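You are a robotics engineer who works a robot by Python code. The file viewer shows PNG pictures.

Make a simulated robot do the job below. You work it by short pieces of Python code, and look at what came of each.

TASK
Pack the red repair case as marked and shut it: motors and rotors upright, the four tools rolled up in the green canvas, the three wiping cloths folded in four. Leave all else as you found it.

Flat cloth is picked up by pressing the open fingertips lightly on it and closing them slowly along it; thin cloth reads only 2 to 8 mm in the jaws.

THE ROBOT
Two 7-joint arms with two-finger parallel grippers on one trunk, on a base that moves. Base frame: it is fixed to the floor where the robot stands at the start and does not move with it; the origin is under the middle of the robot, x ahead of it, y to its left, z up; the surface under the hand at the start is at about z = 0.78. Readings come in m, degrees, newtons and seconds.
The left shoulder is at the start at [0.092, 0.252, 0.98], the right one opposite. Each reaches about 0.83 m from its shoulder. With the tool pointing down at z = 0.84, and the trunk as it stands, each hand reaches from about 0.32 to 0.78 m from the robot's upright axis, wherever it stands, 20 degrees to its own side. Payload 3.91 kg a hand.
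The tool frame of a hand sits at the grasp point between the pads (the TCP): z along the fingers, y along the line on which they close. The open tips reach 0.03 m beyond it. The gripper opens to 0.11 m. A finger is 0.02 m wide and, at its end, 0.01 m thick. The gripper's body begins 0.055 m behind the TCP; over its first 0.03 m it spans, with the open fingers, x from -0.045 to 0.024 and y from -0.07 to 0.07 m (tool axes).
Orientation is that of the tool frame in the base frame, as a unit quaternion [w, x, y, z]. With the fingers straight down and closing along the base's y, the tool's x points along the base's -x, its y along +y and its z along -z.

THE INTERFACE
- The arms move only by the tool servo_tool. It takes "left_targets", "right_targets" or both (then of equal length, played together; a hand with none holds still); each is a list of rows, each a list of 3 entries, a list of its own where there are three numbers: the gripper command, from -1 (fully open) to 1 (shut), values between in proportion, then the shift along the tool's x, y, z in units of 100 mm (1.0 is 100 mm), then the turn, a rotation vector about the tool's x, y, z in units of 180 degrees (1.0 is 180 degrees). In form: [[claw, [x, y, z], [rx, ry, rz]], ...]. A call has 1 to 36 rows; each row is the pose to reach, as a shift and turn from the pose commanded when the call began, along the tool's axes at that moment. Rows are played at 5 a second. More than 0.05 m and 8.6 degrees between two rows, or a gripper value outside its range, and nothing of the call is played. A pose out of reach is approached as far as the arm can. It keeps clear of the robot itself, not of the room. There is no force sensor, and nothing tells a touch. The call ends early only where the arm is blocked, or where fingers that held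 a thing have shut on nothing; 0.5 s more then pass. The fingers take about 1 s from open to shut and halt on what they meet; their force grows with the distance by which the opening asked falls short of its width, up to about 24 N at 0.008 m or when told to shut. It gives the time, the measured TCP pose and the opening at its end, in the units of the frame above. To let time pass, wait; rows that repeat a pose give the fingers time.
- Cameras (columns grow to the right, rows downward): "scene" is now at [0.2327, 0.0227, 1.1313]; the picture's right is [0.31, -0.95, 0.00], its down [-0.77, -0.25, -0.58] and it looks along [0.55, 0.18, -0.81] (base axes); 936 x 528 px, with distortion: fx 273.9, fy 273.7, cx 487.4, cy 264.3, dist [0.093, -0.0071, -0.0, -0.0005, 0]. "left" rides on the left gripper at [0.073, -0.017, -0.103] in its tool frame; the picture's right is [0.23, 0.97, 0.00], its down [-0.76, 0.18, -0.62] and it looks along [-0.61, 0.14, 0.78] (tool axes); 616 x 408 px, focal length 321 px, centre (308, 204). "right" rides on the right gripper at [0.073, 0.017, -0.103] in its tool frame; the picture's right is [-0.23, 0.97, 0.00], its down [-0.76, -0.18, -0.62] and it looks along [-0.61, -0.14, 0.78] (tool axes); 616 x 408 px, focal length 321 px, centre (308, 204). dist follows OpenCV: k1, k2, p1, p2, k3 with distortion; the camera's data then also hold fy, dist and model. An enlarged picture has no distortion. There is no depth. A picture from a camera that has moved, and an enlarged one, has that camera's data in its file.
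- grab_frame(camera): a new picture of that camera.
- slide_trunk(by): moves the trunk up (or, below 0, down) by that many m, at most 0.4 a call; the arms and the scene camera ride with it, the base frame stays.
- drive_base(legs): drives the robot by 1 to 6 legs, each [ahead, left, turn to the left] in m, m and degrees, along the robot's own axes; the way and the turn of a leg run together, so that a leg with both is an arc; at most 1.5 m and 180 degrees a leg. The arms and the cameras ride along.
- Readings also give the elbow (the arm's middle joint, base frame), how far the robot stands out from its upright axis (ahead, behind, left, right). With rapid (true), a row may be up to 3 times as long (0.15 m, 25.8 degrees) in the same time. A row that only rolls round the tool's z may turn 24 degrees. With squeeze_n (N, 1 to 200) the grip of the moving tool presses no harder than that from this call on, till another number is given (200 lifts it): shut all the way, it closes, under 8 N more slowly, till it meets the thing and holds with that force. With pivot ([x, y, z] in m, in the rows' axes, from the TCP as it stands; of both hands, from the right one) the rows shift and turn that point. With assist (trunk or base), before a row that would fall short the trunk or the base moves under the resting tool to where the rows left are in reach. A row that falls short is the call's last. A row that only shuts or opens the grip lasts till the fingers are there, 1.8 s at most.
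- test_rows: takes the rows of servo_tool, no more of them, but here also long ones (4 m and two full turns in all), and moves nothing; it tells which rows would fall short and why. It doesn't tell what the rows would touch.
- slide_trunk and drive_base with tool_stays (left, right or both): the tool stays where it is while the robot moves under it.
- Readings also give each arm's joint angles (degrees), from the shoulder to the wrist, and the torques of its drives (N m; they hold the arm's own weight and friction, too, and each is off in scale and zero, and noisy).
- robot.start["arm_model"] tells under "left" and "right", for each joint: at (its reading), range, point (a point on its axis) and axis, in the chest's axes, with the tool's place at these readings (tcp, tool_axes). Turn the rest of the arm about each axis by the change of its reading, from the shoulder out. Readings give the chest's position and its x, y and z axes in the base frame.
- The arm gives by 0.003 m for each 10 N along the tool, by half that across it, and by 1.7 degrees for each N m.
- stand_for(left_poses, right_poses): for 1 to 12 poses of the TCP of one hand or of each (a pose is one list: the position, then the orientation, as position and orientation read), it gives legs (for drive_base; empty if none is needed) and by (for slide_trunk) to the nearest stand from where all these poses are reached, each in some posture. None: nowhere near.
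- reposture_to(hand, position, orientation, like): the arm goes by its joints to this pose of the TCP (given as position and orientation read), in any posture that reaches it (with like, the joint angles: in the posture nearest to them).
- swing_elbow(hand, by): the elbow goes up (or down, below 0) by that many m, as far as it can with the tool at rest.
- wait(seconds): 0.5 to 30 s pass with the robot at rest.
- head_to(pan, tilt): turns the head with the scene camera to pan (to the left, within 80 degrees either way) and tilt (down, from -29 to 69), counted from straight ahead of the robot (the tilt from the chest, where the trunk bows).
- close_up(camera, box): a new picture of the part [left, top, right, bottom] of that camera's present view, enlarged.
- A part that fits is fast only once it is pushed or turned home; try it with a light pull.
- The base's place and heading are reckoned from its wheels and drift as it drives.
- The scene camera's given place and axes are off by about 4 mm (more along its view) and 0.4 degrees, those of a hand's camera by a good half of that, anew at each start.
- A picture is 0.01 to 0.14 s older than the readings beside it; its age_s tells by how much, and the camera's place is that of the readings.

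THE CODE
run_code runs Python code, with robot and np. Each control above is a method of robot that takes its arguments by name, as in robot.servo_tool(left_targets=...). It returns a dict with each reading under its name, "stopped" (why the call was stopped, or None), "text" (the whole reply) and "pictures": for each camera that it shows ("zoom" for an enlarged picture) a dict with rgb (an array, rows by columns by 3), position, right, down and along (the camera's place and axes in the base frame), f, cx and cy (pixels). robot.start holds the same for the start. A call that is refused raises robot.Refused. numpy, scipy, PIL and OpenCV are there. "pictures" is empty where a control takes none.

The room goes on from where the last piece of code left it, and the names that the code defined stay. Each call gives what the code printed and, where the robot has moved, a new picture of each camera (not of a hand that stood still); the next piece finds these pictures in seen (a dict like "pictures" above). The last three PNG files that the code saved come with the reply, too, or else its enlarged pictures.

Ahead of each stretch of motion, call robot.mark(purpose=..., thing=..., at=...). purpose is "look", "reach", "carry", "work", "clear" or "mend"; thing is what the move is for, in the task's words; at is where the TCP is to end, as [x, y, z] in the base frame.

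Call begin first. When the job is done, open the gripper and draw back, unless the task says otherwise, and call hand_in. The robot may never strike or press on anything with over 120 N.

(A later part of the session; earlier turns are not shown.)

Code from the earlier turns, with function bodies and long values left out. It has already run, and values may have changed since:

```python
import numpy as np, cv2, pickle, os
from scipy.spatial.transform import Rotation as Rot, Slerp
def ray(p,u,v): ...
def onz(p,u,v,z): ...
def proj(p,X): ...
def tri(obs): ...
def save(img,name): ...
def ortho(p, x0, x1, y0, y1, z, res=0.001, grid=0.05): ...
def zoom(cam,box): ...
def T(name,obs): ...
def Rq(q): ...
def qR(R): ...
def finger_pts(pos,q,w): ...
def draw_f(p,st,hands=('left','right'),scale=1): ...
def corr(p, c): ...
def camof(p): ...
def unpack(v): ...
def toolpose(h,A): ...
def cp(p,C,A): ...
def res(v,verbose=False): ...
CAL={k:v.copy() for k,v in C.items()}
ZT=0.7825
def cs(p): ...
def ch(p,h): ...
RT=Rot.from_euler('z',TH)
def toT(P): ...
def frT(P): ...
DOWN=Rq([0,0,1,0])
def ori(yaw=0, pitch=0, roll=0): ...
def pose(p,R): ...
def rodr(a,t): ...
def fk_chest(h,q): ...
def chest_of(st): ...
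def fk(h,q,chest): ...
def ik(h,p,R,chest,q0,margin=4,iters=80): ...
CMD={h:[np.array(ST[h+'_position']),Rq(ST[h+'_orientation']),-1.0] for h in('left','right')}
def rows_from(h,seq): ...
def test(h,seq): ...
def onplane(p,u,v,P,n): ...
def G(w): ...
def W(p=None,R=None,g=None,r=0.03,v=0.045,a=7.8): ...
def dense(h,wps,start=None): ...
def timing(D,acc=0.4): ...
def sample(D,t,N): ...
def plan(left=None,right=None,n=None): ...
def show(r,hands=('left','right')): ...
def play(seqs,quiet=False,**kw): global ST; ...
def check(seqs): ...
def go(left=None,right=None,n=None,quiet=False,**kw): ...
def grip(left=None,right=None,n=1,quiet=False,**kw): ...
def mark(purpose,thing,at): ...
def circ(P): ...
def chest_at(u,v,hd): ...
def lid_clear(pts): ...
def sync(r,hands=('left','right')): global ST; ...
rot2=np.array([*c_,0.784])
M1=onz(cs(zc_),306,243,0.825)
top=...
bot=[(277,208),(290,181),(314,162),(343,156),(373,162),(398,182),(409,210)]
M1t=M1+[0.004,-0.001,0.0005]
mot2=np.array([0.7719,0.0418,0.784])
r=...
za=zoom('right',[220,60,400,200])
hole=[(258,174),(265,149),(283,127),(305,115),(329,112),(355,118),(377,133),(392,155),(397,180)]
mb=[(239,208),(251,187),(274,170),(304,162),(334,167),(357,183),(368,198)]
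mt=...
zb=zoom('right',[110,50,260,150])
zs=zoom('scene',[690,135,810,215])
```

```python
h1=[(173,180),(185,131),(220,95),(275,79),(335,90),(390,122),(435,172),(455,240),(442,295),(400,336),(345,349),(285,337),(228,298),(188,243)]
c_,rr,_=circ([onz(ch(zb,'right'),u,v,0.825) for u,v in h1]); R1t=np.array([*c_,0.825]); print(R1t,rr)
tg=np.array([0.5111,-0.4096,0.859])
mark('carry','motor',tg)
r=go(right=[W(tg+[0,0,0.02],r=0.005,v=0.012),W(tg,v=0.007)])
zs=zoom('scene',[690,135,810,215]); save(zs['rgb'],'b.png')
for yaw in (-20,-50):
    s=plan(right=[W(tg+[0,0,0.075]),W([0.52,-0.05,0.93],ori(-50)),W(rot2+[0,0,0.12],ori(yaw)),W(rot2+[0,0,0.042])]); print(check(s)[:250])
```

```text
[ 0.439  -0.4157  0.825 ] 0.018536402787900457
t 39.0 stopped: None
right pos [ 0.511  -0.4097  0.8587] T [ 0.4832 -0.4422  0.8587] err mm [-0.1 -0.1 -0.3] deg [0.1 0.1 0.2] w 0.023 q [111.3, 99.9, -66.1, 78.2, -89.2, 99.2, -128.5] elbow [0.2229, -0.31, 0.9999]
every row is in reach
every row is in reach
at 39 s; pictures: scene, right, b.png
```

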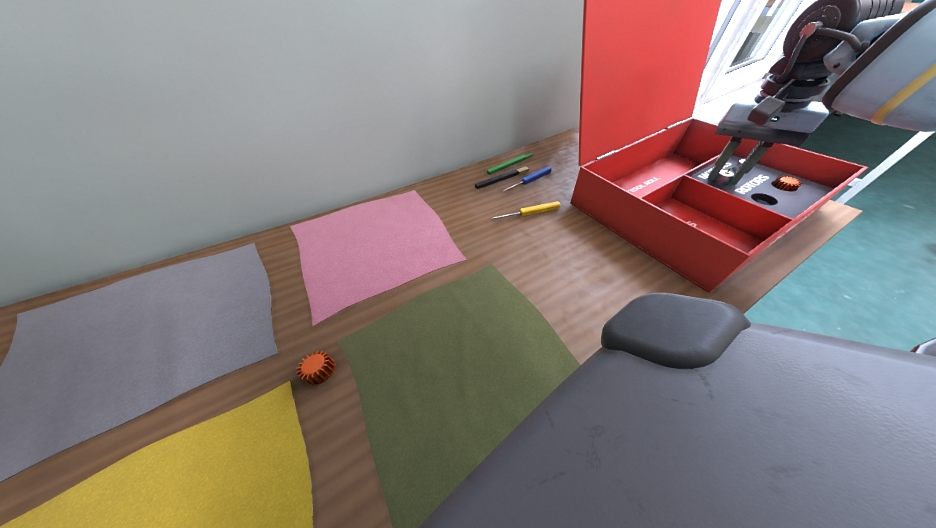

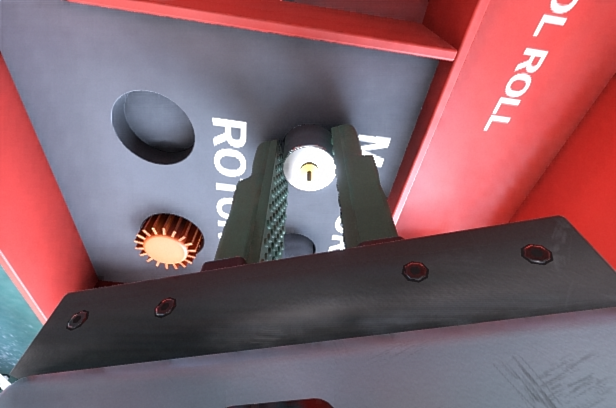

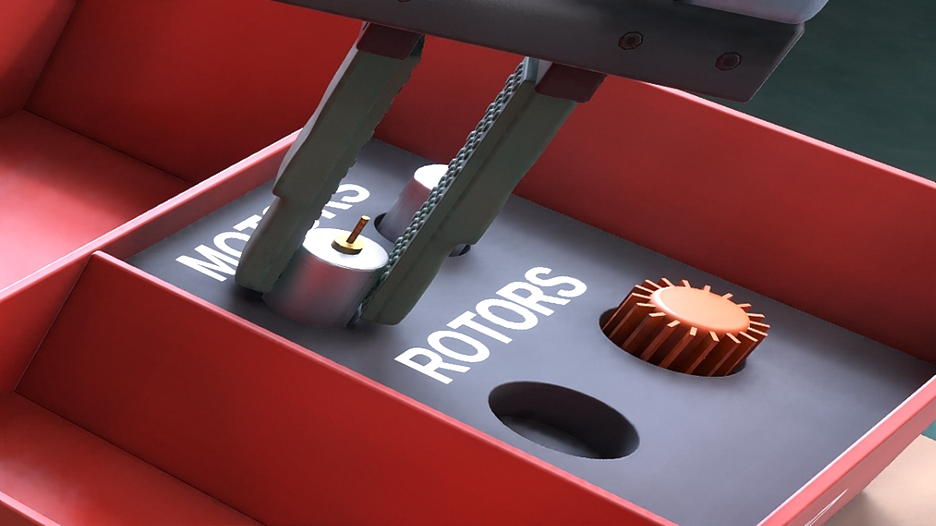

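```python
mark('clear','motor',tg+[0,0,0.07])
r=grip(right=G(0.04),n=2,quiet=True)
mark('reach','rotor',rot2+[0,0,0.042])
r=go(right=[W(tg+[0,0,0.075],r=0.025),W([0.52,-0.05,0.93],ori(-45),G(0.055),r=0.1),W(rot2+[0.002,0,0.115],ori(-20),r=0.04),W(rot2+[0.002,0,0.075],v=0.03)])
za=zoom('right',[230,60,380,180]); save(za['rgb'],'a.png')
```

```text
t 44.8 stopped: None
right pos [0.5341 0.3512 0.8588] T [0.5559 0.3156 0.8588] err mm [ 0.1 -0.1 -0.2] deg [ 0.1 -0.   0.1] w 0.053 q [133.1, 9.2, -84.9, 96.8, -83.2, 95.1, -64.2] elbow [0.536, 0.044, 1.0171]
at 45 s; pictures: scene, right, a.png
```

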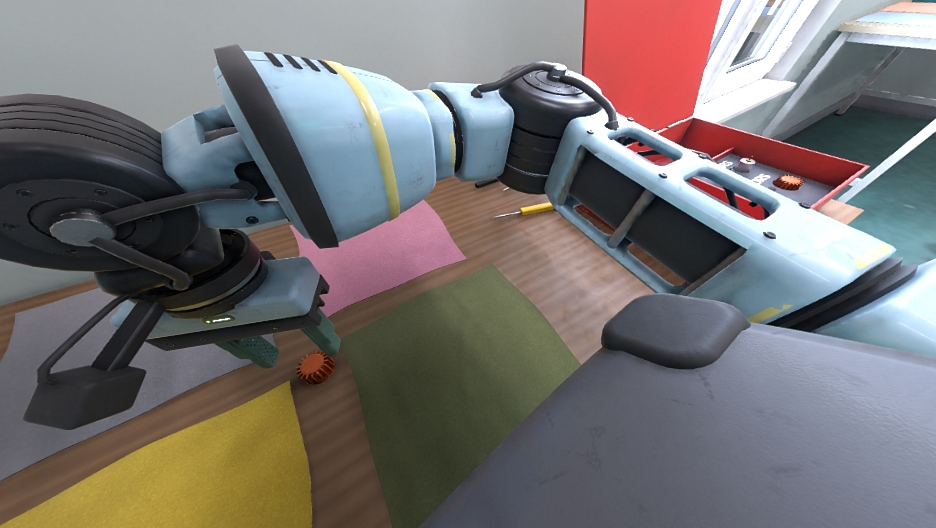

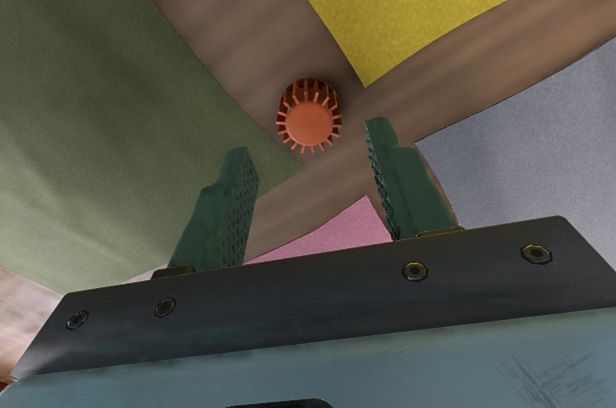

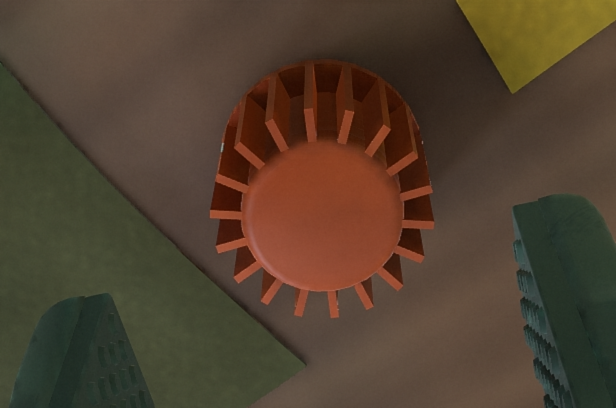

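```python
fa=[(308,109),(269,121),(238,145),(217,179),(210,214),(218,249),(236,279),(264,301),(298,316),(335,318),(369,308),(400,289),(423,259),(434,225),(431,189),(415,154),(387,127),(349,111)]
for z in (0.805,0.807): print(circ([onz(ch(za,'right'),u,v,z) for u,v in fa]))
c_,rr,_=circ([onz(ch(za,'right'),u,v,0.8065) for u,v in fa]); rot2=np.array([*c_,0.784])
assert np.linalg.norm(rot2[:2]-[0.534,0.351])<0.006
r=go(right=[W(rot2+[0,0,0.062],r=0.006,v=0.02),W(rot2+[0,0,0.042],v=0.015)])
r=grip(right=1,squeeze_n=12)
assert 0.03<r['right_gripper_width']<0.036
mark('carry','rotor',R1t+[0,0,0.032])
r=go(right=[W(rot2+[0,0,0.10],r=0.04),W([0.52,-0.05,0.932],ori(-50),r=0.1),W(R1t+[0,0.0,0.107],ori(-70),r=0.03),W(R1t+[0,0,0.072],v=0.03)])
za=zoom('right',[200,40,410,210]); save(za['rgb'],'a.png')
```

```text
(array([0.532, 0.353]), np.float64(0.016992627237332806), np.float64(8.161914239056764e-05))
(array([0.5312, 0.3535]), np.float64(0.01677458098084884), np.float64(8.057182061939207e-05))
t 45.8 stopped: None
right pos [0.5319 0.353  0.8263] T [0.5538 0.3176 0.8263] err mm [ 0.5 -0.3  0.3] deg [ 0.1 -0.  -0. ] w 0.053 q [130.2, 9.1, -87.2, 97.9, -86.4, 92.7, -63.4] elbow [0.537, 0.0442, 0.999]
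t 47.1 stopped: None
right pos [0.532  0.3529 0.8262] T [0.5539 0.3174 0.8262] err mm [ 0.6 -0.4  0.2] deg [ 0.1 -0.  -0. ] w 0.0327 q [130.2, 9.1, -87.2, 97.9, -86.4, 92.7, -63.4] elbow [0.537, 0.0442, 0.999]
t 51.8 stopped: None
right pos [ 0.4391 -0.416   0.8966] T [ 0.411  -0.4438  0.8966] err mm [ 0.1 -0.3 -0.4] deg [-0.1  0.2 -0. ] w 0.0327 q [99.3, 113.9, -58.3, 86.1, -79.7, 97.0, -126.4] elbow [0.1561, -0.3009, 1.0451]
at 52 s; pictures: scene, right, a.png
```

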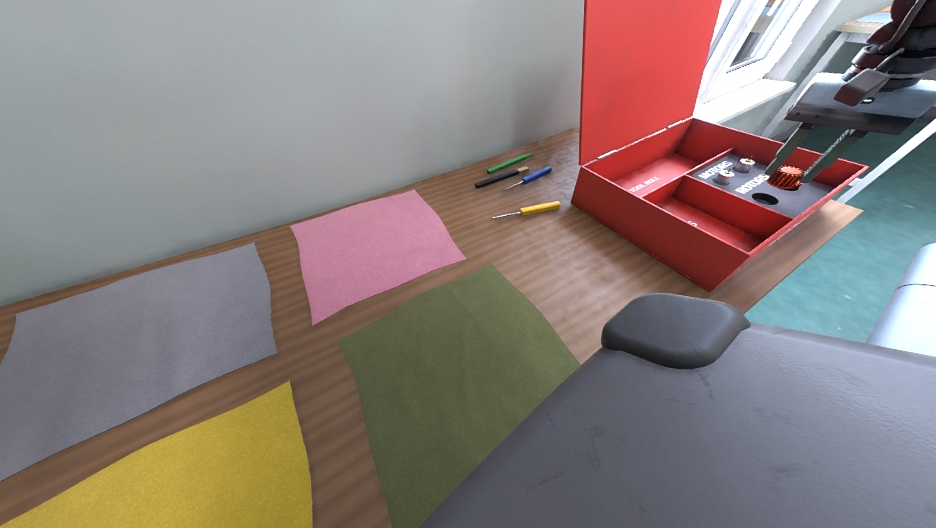

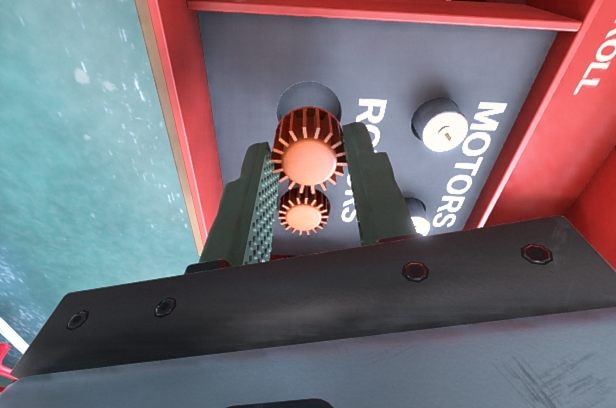

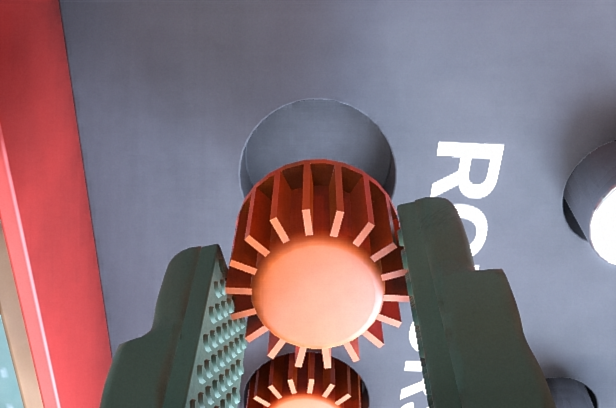

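```python
hole=[(242,194),(239,167),(247,139),(266,116),(290,102),(317,98),(347,103),(372,119),(390,143),(396,170),(394,193)]
fa=[(306,210),(272,219),(246,238),(230,263),(226,290),(231,317),(247,340),(271,356),(299,366),(328,368),(356,361),(381,346),(400,325),(409,299),(405,272),(394,247),(370,225),(340,212)]
ch_,r1,_=circ([onz(ch(za,'right'),u,v,0.825) for u,v in hole]); cr,r2,_=circ([onz(ch(za,'right'),u,v,0.8762) for u,v in fa]); print(ch_,r1,cr,r2)
d=ch_-cr; assert np.linalg.norm(d)<0.004
tg=np.array([0.4391+d[0],-0.4160+d[1],0.857])
mark('carry','rotor',tg)
r=go(right=[W(tg+[0,0,0.022],r=0.005,v=0.012),W(tg,v=0.007)])
zs=zoom('scene',[700,140,820,220]); save(zs['rgb'],'b.png')
```

```text
[ 0.4385 -0.4149] 0.018519126339802988 [ 0.4388 -0.4157] 0.01683495214418971
t 53.2 stopped: None
right pos [ 0.4385 -0.4153  0.8564] T [ 0.4105 -0.443   0.8564] err mm [-0.3 -0.1 -0.6] deg [-0.   0.2 -0. ] w 0.0327 q [99.4, 114.6, -65.5, 88.3, -79.0, 89.8, -126.1] elbow [0.1519, -0.3007, 1.043]
at 53 s; pictures: scene, right, b.png
```

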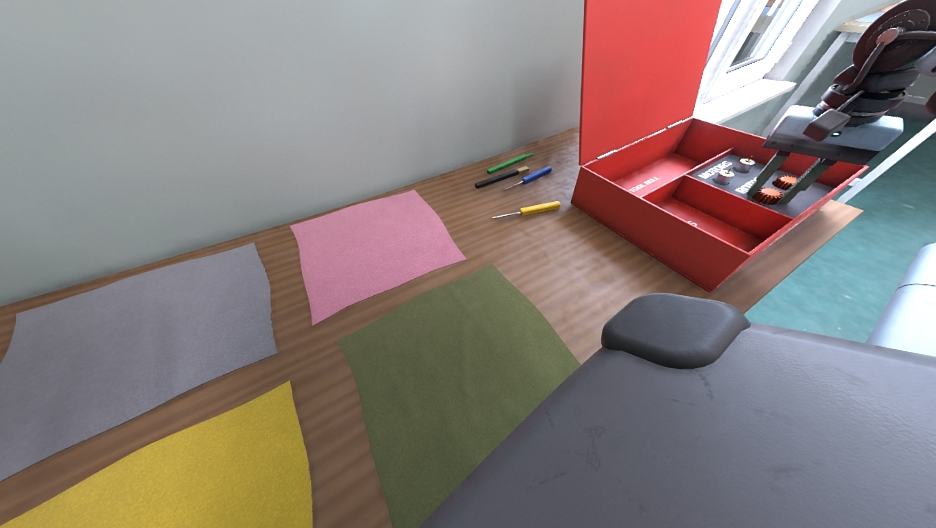

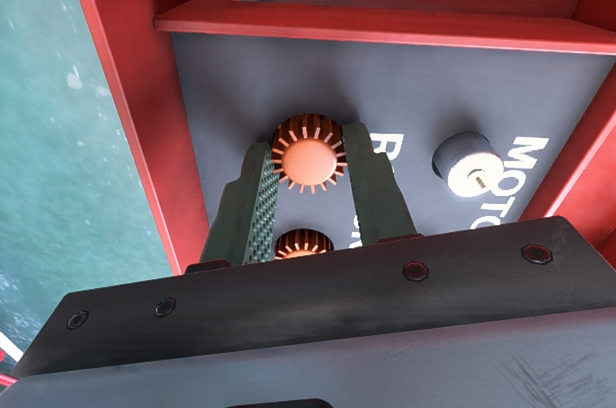

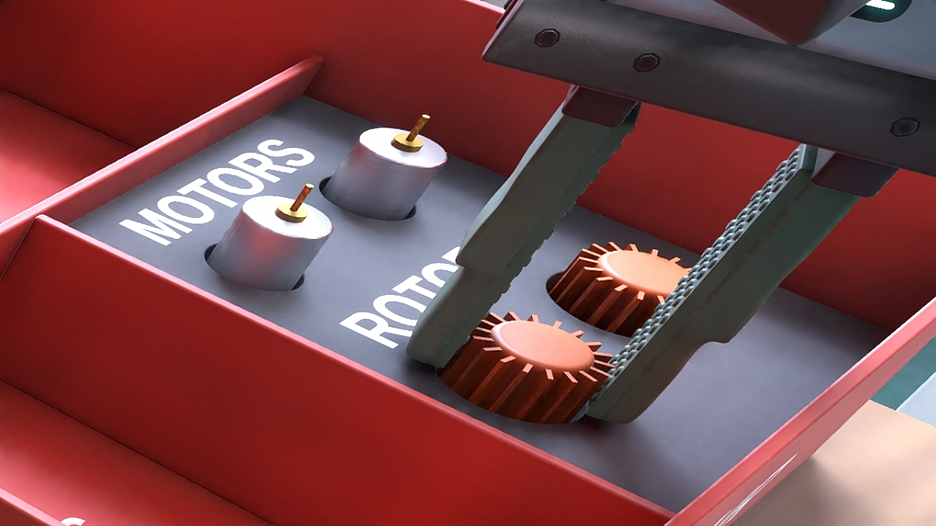

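```python
zb=zoom('scene',[465,140,575,228]); 
mark('clear','rotor',tg+[0,0,0.07])
r=grip(right=G(0.046),n=2,quiet=True)
yel=np.array([0.656,-0.075,0.784])
mark('reach','yellow screwdriver',yel+[0,0,0.034])
r=go(right=[W(tg+[0,0,0.072],r=0.025),W([0.53,-0.09,0.93],ori(-90),G(0.04),r=0.08),W(yel+[0,0.005,0.125],ori(-101),r=0.035),W(yel+[0,0,0.08],v=0.03)])
save(zb['rgb'],'b.png')
za=zoom('right',[200,0,616,275]); save(za['rgb'],'a.png')
```

```text
t 57.6 stopped: None
right pos [ 0.6558 -0.075   0.8636] T [ 0.6495 -0.1176  0.8636] err mm [-0.2  0.  -0.4] deg [-0.2  0.  -0. ] w 0.0397 q [119.9, 64.6, -68.2, 97.4, -91.1, 105.9, -39.2] elbow [0.409, -0.2411, 0.971]
at 58 s; pictures: scene, right, b.png, a.png
```

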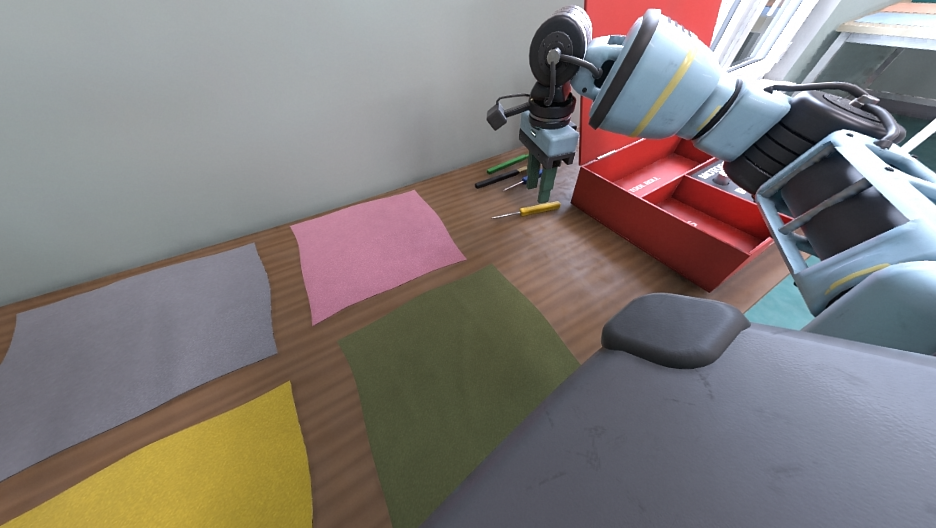

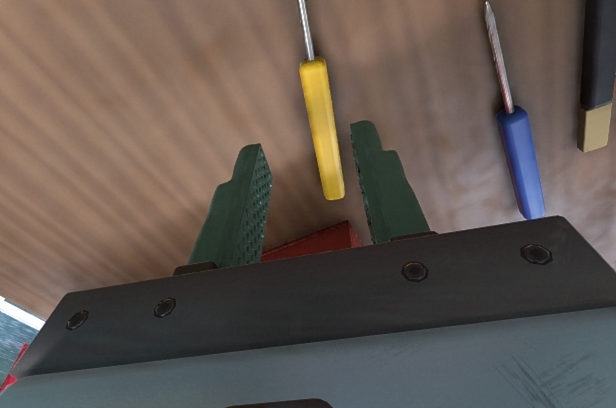

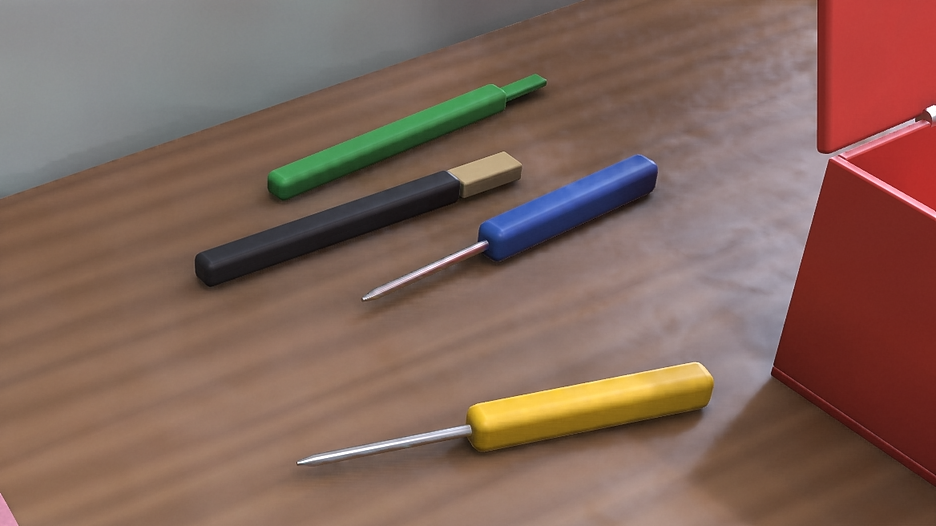

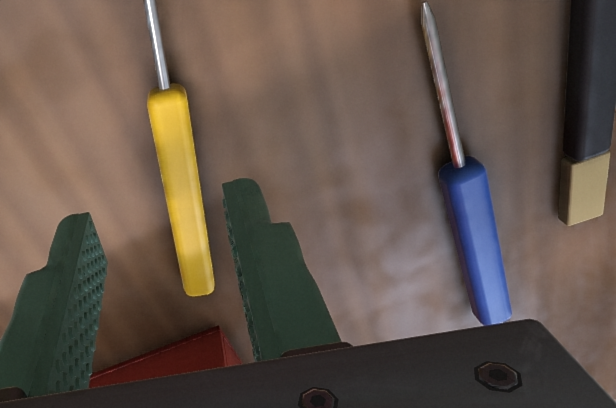

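```python
pa=ch(za,'right'); pb=cs(zb)
print('yel shaft root',tri([(pa,164,88),(pb,470,430)]))
print('blue shaft root',tri([(pa,459,166),(pb,486,245)]),'tip',tri([(pa,424,3),(pb,362,300)]))
print('brush corner',tri([(pa,603,214),(pb,505,152)]),tri([(pa,568,224),(pb,521,165)]))
for z in (0.792,0.796):
    a,b,c,d=[onz(pa,u,v,z) for u,v in [(147,97),(186,91),(185,292),(214,288)]]
    print(z,(a+b)/2,(c+d)/2,np.linalg.norm(a-b),np.linalg.norm(c-d))
# vertical extents in the scene picture
def height(p,ub,vb,ut,vt,z0=ZT):
    B=onz(p,ub,vb,z0); o,d=ray(p,ut,vt); t=((B-o)[:2]@d[:2])/(d[:2]@d[:2]); return (o+t*d)[2]-z0
print('h yellow',height(pb,480,452,484,418),'blue',height(pb,494,262,497,232),'black',height(pb,208,287,210,264),'green',height(pb,281,200,283,180))
for n,(a,b) in {'green':((274,180),(503,95)),'black':((202,265),(456,185)),'blue':((486,241),(652,172)),'yel':((473,427),(707,385))}.items():
    A_=onz(pb,*a,ZT+0.008);B_=onz(pb,*b,ZT+0.008); print(n,A_,B_,toT(A_),toT(B_),np.degrees(np.arctan2(*(B_-A_)[[1,0]])))
save(ortho(ch(seen['right'],'right'),0.6,0.87,-0.25,0.03,0.795,res=0.0004,grid=0.02),'a.png')
```

```text
yel shaft root (array([ 0.6675, -0.0505,  0.7869]), [0.001522180105059283, 0.0015221801050593902])
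blue shaft root (array([ 0.7627, -0.1258,  0.7837]), [0.0012729661094856984, 0.0012729661094858045]) tip (array([ 0.7537, -0.0615,  0.786 ]), [0.0018497751120303617, 0.0018497751120302654])
brush corner (array([ 0.819 , -0.1758,  0.7817]), [0.001554444374204845, 0.0015544443742048497]) (array([ 0.8046, -0.1734,  0.7835]), [0.0014242298479807496, 0.0014242298479807478])
0.792 [ 0.6687 -0.0501  0.792 ] [ 0.6484 -0.134   0.792 ] 0.013614548322604612 0.013331607602222642
0.796 [ 0.6691 -0.0491  0.796 ] [ 0.6492 -0.1311  0.796 ] 0.013300781805076692 0.0130243618536836
h yellow 0.014334975936397543 blue 0.01301624462354678 black 0.009946422801125232 green 0.008862325937472049
green [ 0.8367 -0.0746  0.7905] [ 0.8467 -0.1953  0.7905] [ 0.83   -0.129   0.7905] [ 0.8322 -0.2502  0.7905] -85.23764135708944
black [ 0.7976 -0.0198  0.7905] [ 0.7962 -0.1356  0.7905] [ 0.7946 -0.0717  0.7905] [ 0.7856 -0.1872  0.7905] -90.69513471075761
blue [ 0.7565 -0.122   0.7905] [ 0.764  -0.2098  0.7905] [ 0.7469 -0.1711  0.7905] [ 0.7487 -0.2592  0.7905] -85.08466313128844
yel [ 0.6644 -0.051   0.7905] [ 0.6423 -0.1349  0.7905] [ 0.6597 -0.0942  0.7905] [ 0.6321 -0.1765  0.7905] -104.80778074429814
at 58 s; pictures: a.png
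```

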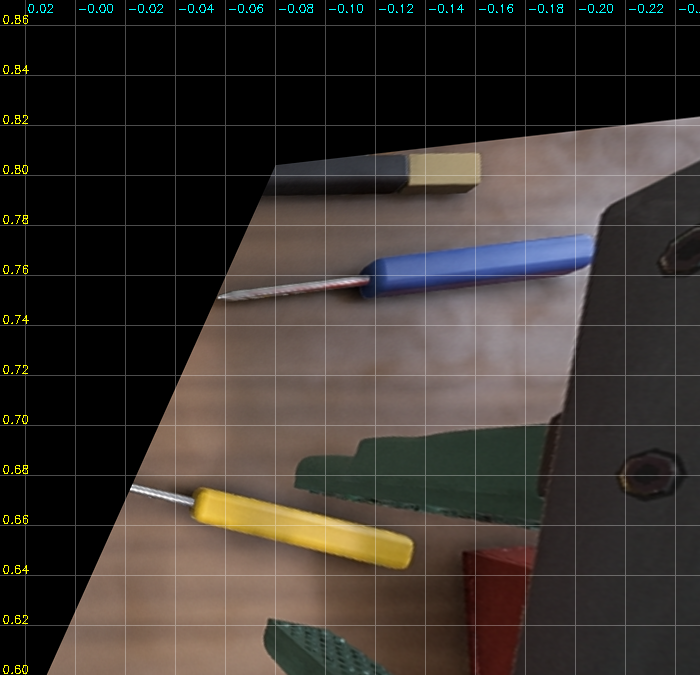

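```python
yel=np.array([0.6618,-0.079,0.8158])
mark('reach','yellow screwdriver',yel)
r=robot.swing_elbow(hand='right',by=0.075); show(r,['right']); ST=r
r=go(right=[W(yel+[0,0,0.025],ori(-103.5),G(0.034),r=0.01,v=0.025),W(yel,v=0.015)])
r=grip(right=1,squeeze_n=15)
assert 0.009<r['right_gripper_width']<0.018
YT=-90+3.74
pl=frT([0.503,0.136,0.819])
mark('carry','yellow screwdriver',pl)
r=go(right=[W(yel+[0,0,0.05],r=0.03),W(pl+[0,0,0.05],ori(YT),r=0.03),W(pl,v=0.02)])
```

```text
t 59.3 stopped: None
right pos [ 0.6562 -0.0751  0.8637] T [ 0.6499 -0.1177  0.8637] err mm [ 0.2 -0.1 -0.3] deg [-0.1  0.1 -0. ] w 0.0397 q [152.3, 64.7, -110.7, 97.3, -79.2, 91.4, -40.5] elbow [0.3981, -0.243, 1.0418]
t 60.5 stopped: None
right pos [ 0.662  -0.0794  0.8158] T [ 0.6554 -0.1224  0.8158] err mm [ 0.2 -0.4  0. ] deg [-0.1  0.3  0.1] w 0.0348 q [146.7, 65.0, -111.6, 96.8, -82.1, 85.8, -38.9] elbow [0.4021, -0.243, 1.0251]
t 61.7 stopped: None
right pos [ 0.662  -0.0793  0.8158] T [ 0.6554 -0.1223  0.8158] err mm [ 0.2 -0.3  0. ] deg [-0.1  0.3  0.1] w 0.0131 q [146.7, 65.0, -111.6, 96.8, -82.1, 85.8, -38.9] elbow [0.4021, -0.243, 1.0251]
t 64.4 stopped: None
right pos [0.4931 0.1685 0.8192] T [0.503  0.136  0.8192] err mm [ 0.  -0.   0.2] deg [ 0.1  0.2 -0. ] w 0.0131 q [145.3, 40.9, -104.0, 130.1, -80.1, 79.7, 0.6] elbow [0.487, -0.1361, 1.0583]
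at 64 s; pictures: scene, right
```

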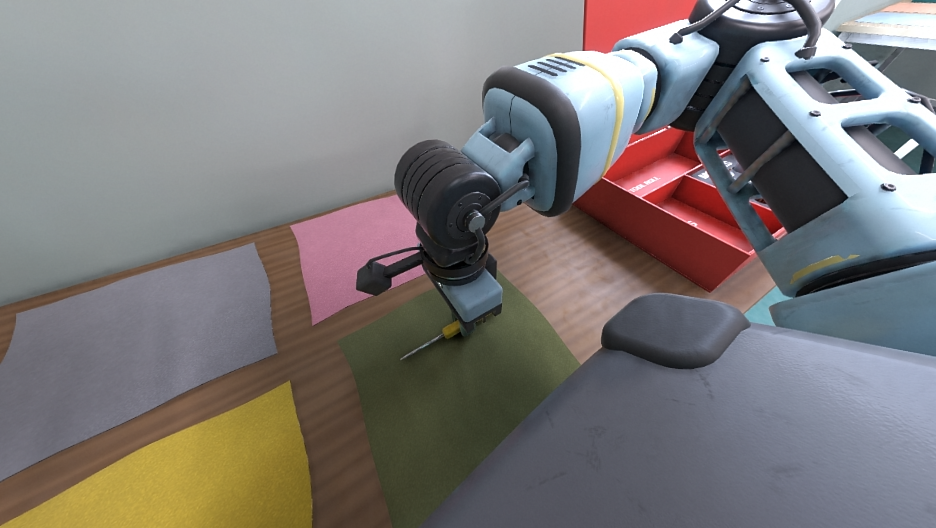

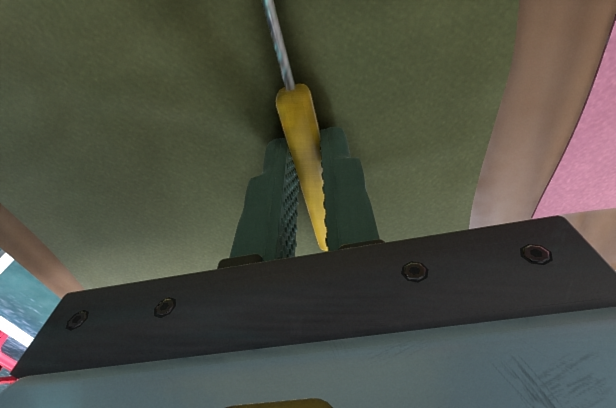

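```python
def armpts(h,st=None):
    st=st or ST
    return fk(h,st[h+'_joint angles'],chest_of(st))[3]
pp=armpts('right'); Sx=cs(seen['scene']); im=np.ascontiguousarray(Sx['rgb'].copy())
e,w=pp[3],pp[5]; ax=(e-w)/np.linalg.norm(e-w); b1=np.cross(ax,[0,0,1]); b1/=np.linalg.norm(b1); b2=np.cross(ax,b1)
for s_,rr in((0,0.05),(0.1,0.065),(0.2,0.045),(0.309,0.06)):
    c=w+ax*s_; ring=[c+rr*(np.cos(t)*b1+np.sin(t)*b2) for t in np.linspace(0,2*np.pi,40)]
    cv2.polylines(im,[proj(Sx,ring).astype(np.int32)],True,(255,0,255),1)
save(im,'a.png')
def lid_gap(pts):
    ptsT=toT(pts); e,w=ptsT[3],ptsT[5]; s_=np.linspace(0,1,32); P=w+(e-w)*s_[:,None]; rad=np.interp(s_*0.309,[0,0.05,0.09,0.13,0.2,0.26,0.309],[0.055,0.05,0.068,0.065,0.05,0.055,0.065])
    d=np.array([np.sin(np.radians(16)),0,np.cos(np.radians(16))]); h0=np.array([0.633,0,0.87])
    t=np.clip((P-h0)@d,0,0.29); Q=h0+t[:,None]*d; Q[:,1]=np.clip(P[:,1],-0.565,-0.209)
    return (np.linalg.norm(P-Q,axis=1)-rad).min()
def oriT(yaw=0,pitch=0,roll=0): return RT*ori(yaw,pitch,roll)
def sim(h,seq,q=None):
    q=q if q is not None else ST[h+'_joint angles']; out=[]
    for p,R,g in seq:
        q,e,pts=ik(h,np.array(p),R,chest_of(ST),q); out.append((q,e,pts))
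    return out
for lean in (25,35,40):
    tip=np.array([0.750,-0.185,0.7905]); R=oriT(-88,0,-lean); p=frT(tip)-R.apply([0,0,0.03])
    s=plan(right=[W(CMD['right'][0]+[0,0,0.05]),W(p-R.apply([0,0,0.07]),R),W(p)]); o=sim('right',s['right'])
    print(lean,np.round([lid_gap(x[2]) for x in o],3),np.round(o[-1][0]),toT(o[-1][2][3]),check(s)[:100])
```

```text
25 [0.144 0.154 0.162 0.166 0.155 0.135 0.113 0.092 0.071 0.051 0.031 0.02  0.017] [ 142.   47. -115.   72.  -98.   92.  -65.] [ 0.4629 -0.1966  1.0341] every row is in reach
35 [0.144 0.153 0.16  0.163 0.159 0.145 0.127 0.109 0.092 0.076 0.057 0.045 0.04 ] [ 143.   43. -120.   74. -103.   94.  -60.] [ 0.4743 -0.1802  1.0383] every row is in reach
40 [0.144 0.153 0.159 0.161 0.159 0.149 0.133 0.118 0.103 0.089 0.07  0.056 0.051] [ 143.   41. -123.   74. -105.   95.  -58.] [ 0.4805 -0.1707  1.0397] every row is in reach
at 64 s; pictures: scene, a.png
```

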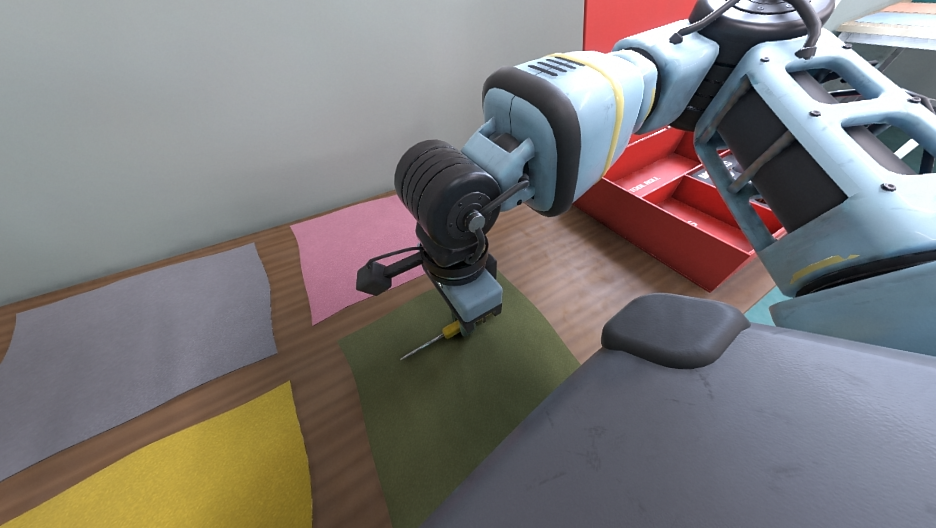

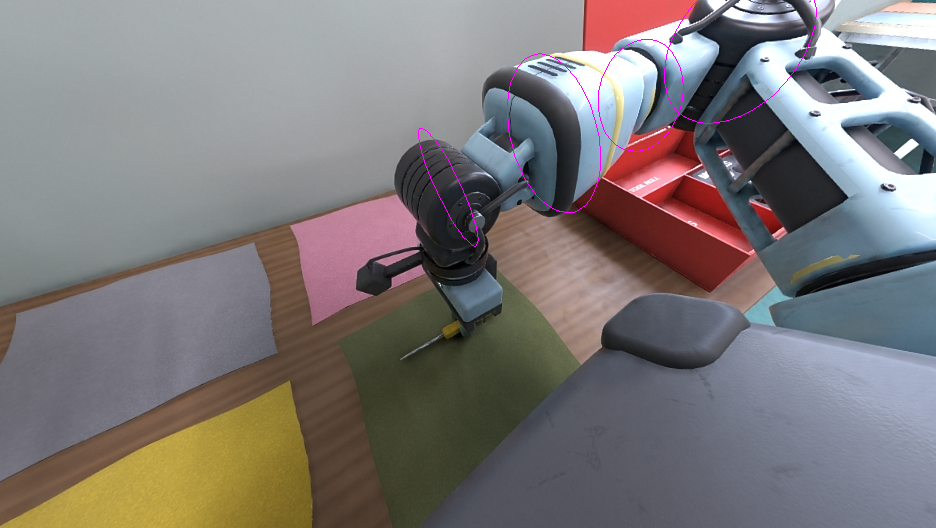

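```python
mark('clear','yellow screwdriver',pl+[0,0,0.05])
r=grip(right=G(0.028),n=2,quiet=True)
Rb=oriT(-88,0,-35); tip=np.array([0.750,-0.186,0.7908]); pb_=frT(tip)-Rb.apply([0,0,0.03])
mark('reach','blue screwdriver',pb_)
r=go(right=[W(pl+[0,0,0.055],r=0.03),W(pb_-Rb.apply([0,0,0.085]),Rb,G(0.032),r=0.03),W(pb_-Rb.apply([0,0,0.04]),v=0.03)])
print(lid_gap(armpts('right')))
save(ortho(ch(seen['right'],'right'),0.68,0.9,-0.25,0.03,0.793,res=0.0004,grid=0.02),'a.png')
```

```text
t 67.7 stopped: None
right pos [ 0.7581 -0.0974  0.8484] T [ 0.7501 -0.1466  0.8484] err mm [ 0.2 -0.8  0.3] deg [ 0.3  0.1 -0.2] w 0.031 q [146.3, 40.9, -119.8, 73.7, -100.3, 97.3, -59.8] elbow [0.4869, -0.1389, 1.0559]
0.056812151945793296
at 68 s; pictures: scene, right, a.png
```

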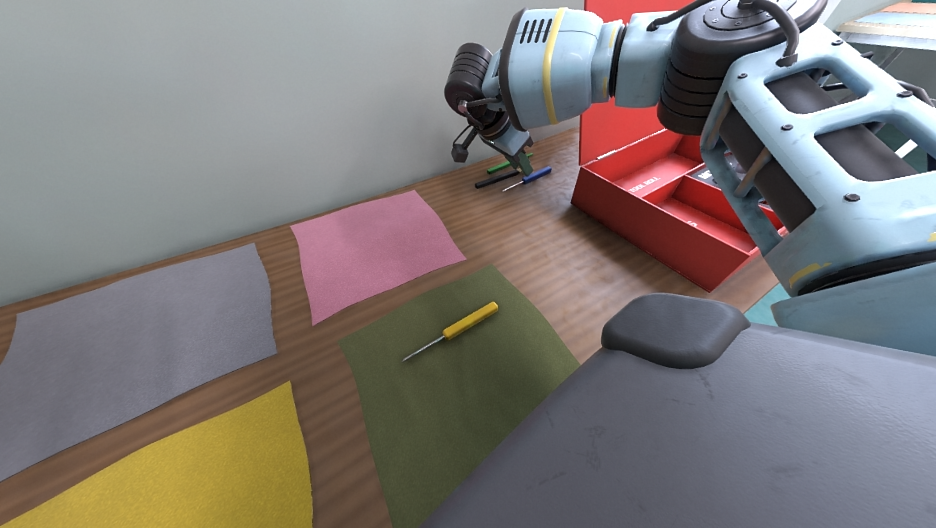

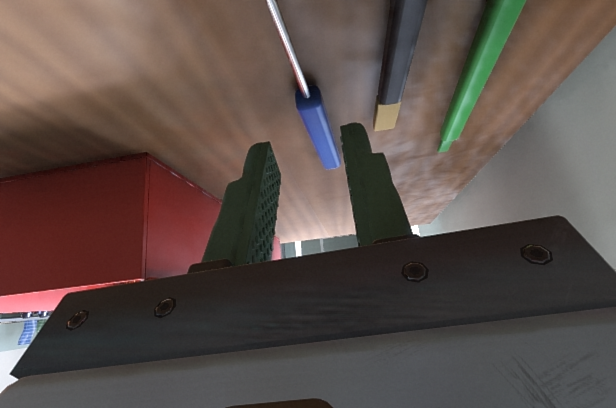

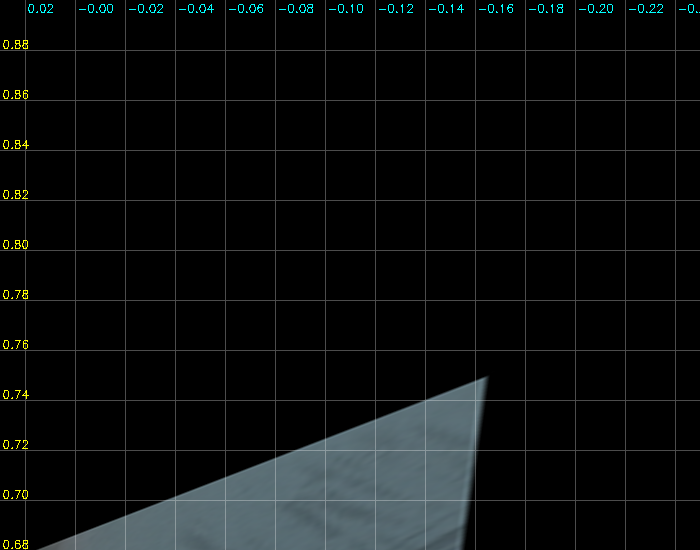

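```python
def frame(cam):
    p=robot.grab_frame(camera=cam)['pictures'][cam]; return corr(p,CAL[cam])
def zoomc(cam,box): return corr(zoom(cam,box),CAL[cam])
def toTcam(p):
    q=dict(p)
    for k in('position','right','down','along'): q[k]=toT(np.array(p[k]))
    return q
def orthoT(p,u0,u1,v0,v1,z,res=0.0005,grid=0.02): return ortho(toTcam(p),u0,u1,v0,v1,z,res,grid)
pr=frame('right'); Sx=frame('scene')
save(orthoT(pr,0.68,0.9,-0.30,-0.06,0.793,res=0.0004),'a.png')
za=zoomc('right',[250,60,400,190]); save(za['rgb'],'b.png')
zs=zoomc('scene',[330,250,560,420]); save(orthoT(zs,0.42,0.62,0.0,0.32,0.792,res=0.0004),'c.png')
```

```text
at 68 s; pictures: a.png, b.png, c.png
```

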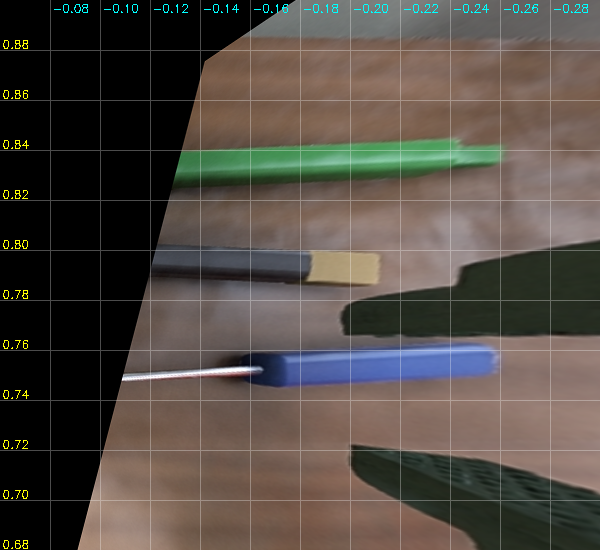

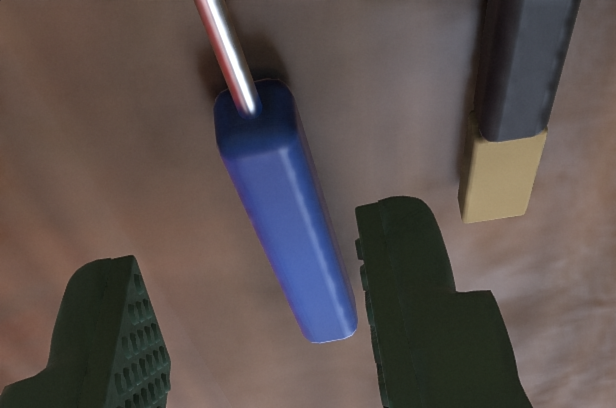

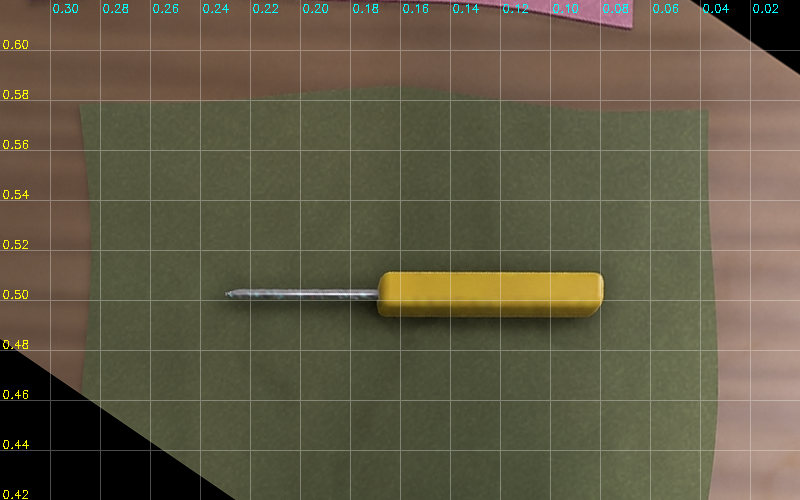

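```python
Rb=oriT(0,0,-35)*DOWN.inv()*Rot.from_euler('z',-90,degrees=True)*DOWN
Rb=Rot.from_euler('z',2.8,degrees=True)*Rb
tip=np.array([0.7528,-0.184,0.7906]); pb_=frT(tip)-Rb.apply([0,0,0.03])
r=go(right=[W(pb_-Rb.apply([0,0,0.02]),Rb,r=0.008,v=0.02),W(pb_,v=0.012)])
r=grip(right=1,squeeze_n=20)
assert 0.009<r['right_gripper_width']<0.018
Rp=oriT(-90,0,-35); pl=frT([0.4835,0.181,0.7938])-Rp.apply([0,0,0.03])
mark('carry','blue screwdriver',pl)
r=go(right=[W(pb_+[0,0.012,0.045],r=0.03),W(pb_+[-0.03,0.14,0.055],r=0.06),W(pl+[0,0,0.05],Rp,r=0.025),W(pl+[0,0,0.02],v=0.02)])
za=zoomc('right',[200,0,420,190]); save(za['rgb'],'a.png')
zs=zoomc('scene',[370,270,530,390]); save(zs['rgb'],'b.png')
```

```text
t 68.9 stopped: None
right pos [ 0.7609 -0.1175  0.8154] T [ 0.7516 -0.1669  0.8154] err mm [-0.3 -0.1  0.2] deg [ 0.1 -0.  -0.2] w 0.031 q [143.6, 43.3, -120.8, 74.6, -103.4, 92.6, -59.5] elbow [0.4831, -0.1511, 1.0399]
t 69.8 stopped: None
right pos [ 0.7608 -0.1177  0.8152] T [ 0.7515 -0.1671  0.8152] err mm [-0.4 -0.3  0. ] deg [ 0.1 -0.  -0.2] w 0.0131 q [143.6, 43.4, -120.8, 74.7, -103.4, 92.5, -59.5] elbow [0.4831, -0.1511, 1.0399]
t 73.0 stopped: None
right pos [0.4695 0.2292 0.8383] T [0.4835 0.1981 0.8383] err mm [-0.  -0.1 -0.1] deg [ 0.1  0.1 -0. ] w 0.0131 q [149.5, 6.9, -108.2, 112.1, -66.4, 102.5, 11.7] elbow [0.5149, 0.053, 1.1]
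at 73 s; pictures: scene, right, a.png, b.png
```

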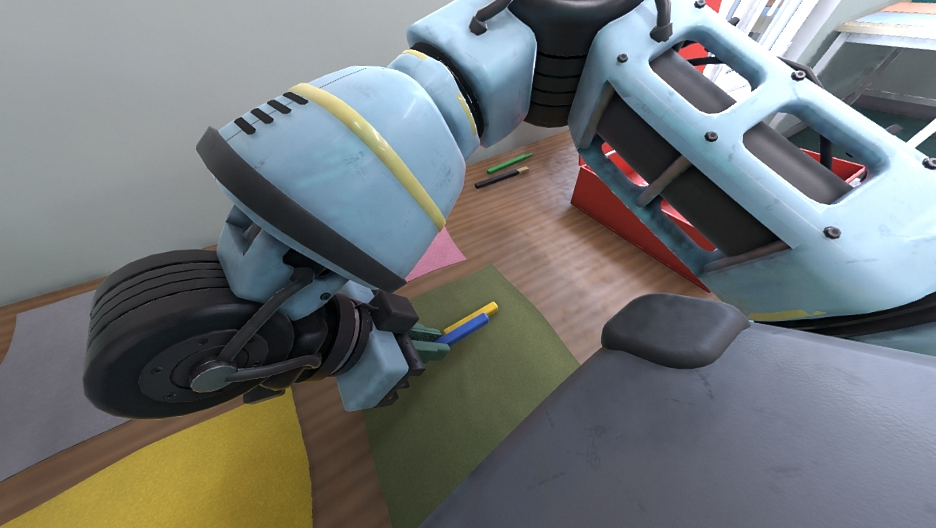

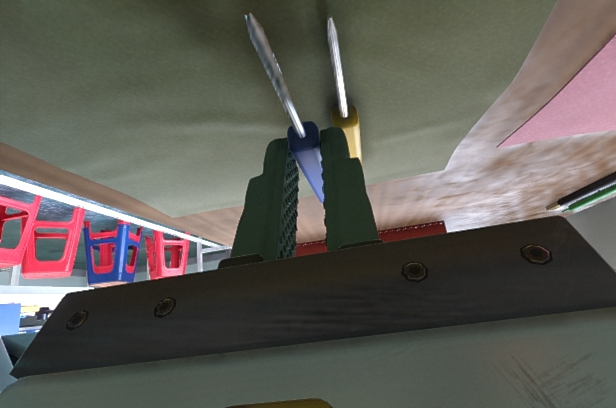

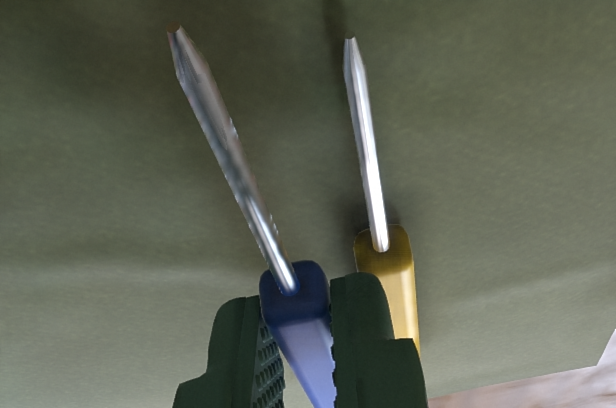

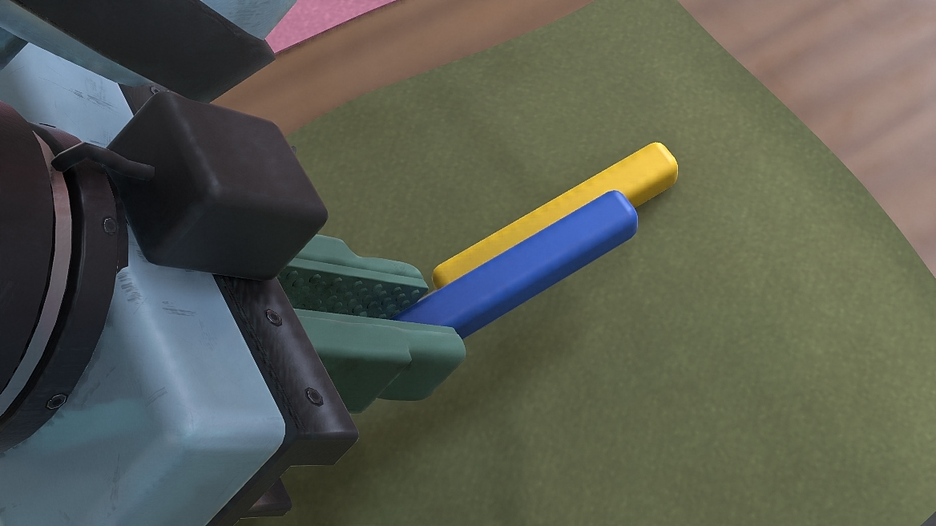

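```python
ys=toT(onz(za,381,247,0.7925)); print(ys,toT(onz(za,350,40,0.7925)))
pl=frT([ys[0]-0.0195,0.182,0.7935])-Rp.apply([0,0,0.03]); print(toT(pl))
assert abs(ys[0]-0.503)<0.004
r=go(right=[W(pl+[0,0,0.01],r=0.004,v=0.01),W(pl,v=0.008)])
mark('clear','blue screwdriver',pl+[0,0,0.05])
r=grip(right=G(0.0175),n=2,quiet=True)
Rg=Rot.from_euler('z',3.0,degrees=True)*oriT(-90,0,-25)
tipg=np.array([0.8335,-0.172,0.7895]); pg=frT(tipg)-Rg.apply([0,0,0.03])
s=plan(right=[W(pl+[0,0.005,0.05],r=0.03),W(pg-Rg.apply([0,0,0.085]),Rg,G(0.03),r=0.03),W(pg)]); o=sim('right',s['right']); print(np.round([lid_gap(x[2]) for x in o],3),np.round(o[-1][0]),check(s)[:200])
mark('reach','green tool',pg)
r=go(right=[W(pl+[0,0.005,0.05],r=0.03),W(pg-Rg.apply([0,0,0.085]),Rg,G(0.03),r=0.03),W(pg-Rg.apply([0,0,0.04]),v=0.03)])
save(orthoT(frame('right'),0.74,0.9,-0.30,-0.06,0.791,res=0.0003),'a.png')
zs=zoomc('scene',[330,250,560,420]); save(orthoT(zs,0.42,0.62,0.0,0.32,0.796,res=0.0004),'c.png')
```

```text
[0.5023 0.1714 0.7925] [0.5026 0.2311 0.7925]
[0.4828 0.1992 0.8181]
t 73.8 stopped: None
right pos [0.4687 0.2303 0.8178] T [0.4827 0.1992 0.8178] err mm [-0.1  0.  -0.3] deg [0.2 0.1 0.1] w 0.0129 q [147.3, 6.1, -109.8, 112.1, -68.5, 101.0, 12.6] elbow [0.519, 0.058, 1.087]
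[0.223 0.224 0.202 0.181 0.167 0.159 0.154 0.15  0.143 0.126 0.107 0.091 0.083 0.071 0.063 0.061] [ 135.   27. -115.   34.  -93.   87.  -83.] every row is in reach
t 78.1 stopped: None
right pos [ 0.8395 -0.0882  0.8523] T [ 0.832  -0.1428  0.8523] err mm [ 0.  -0.3 -0.6] deg [-0.1  0.  -0.3] w 0.0293 q [137.8, 26.0, -114.0, 34.9, -93.6, 90.9, -82.0] elbow [0.526, -0.056, 1.0271]
at 78 s; pictures: scene, right, a.png, c.png
```

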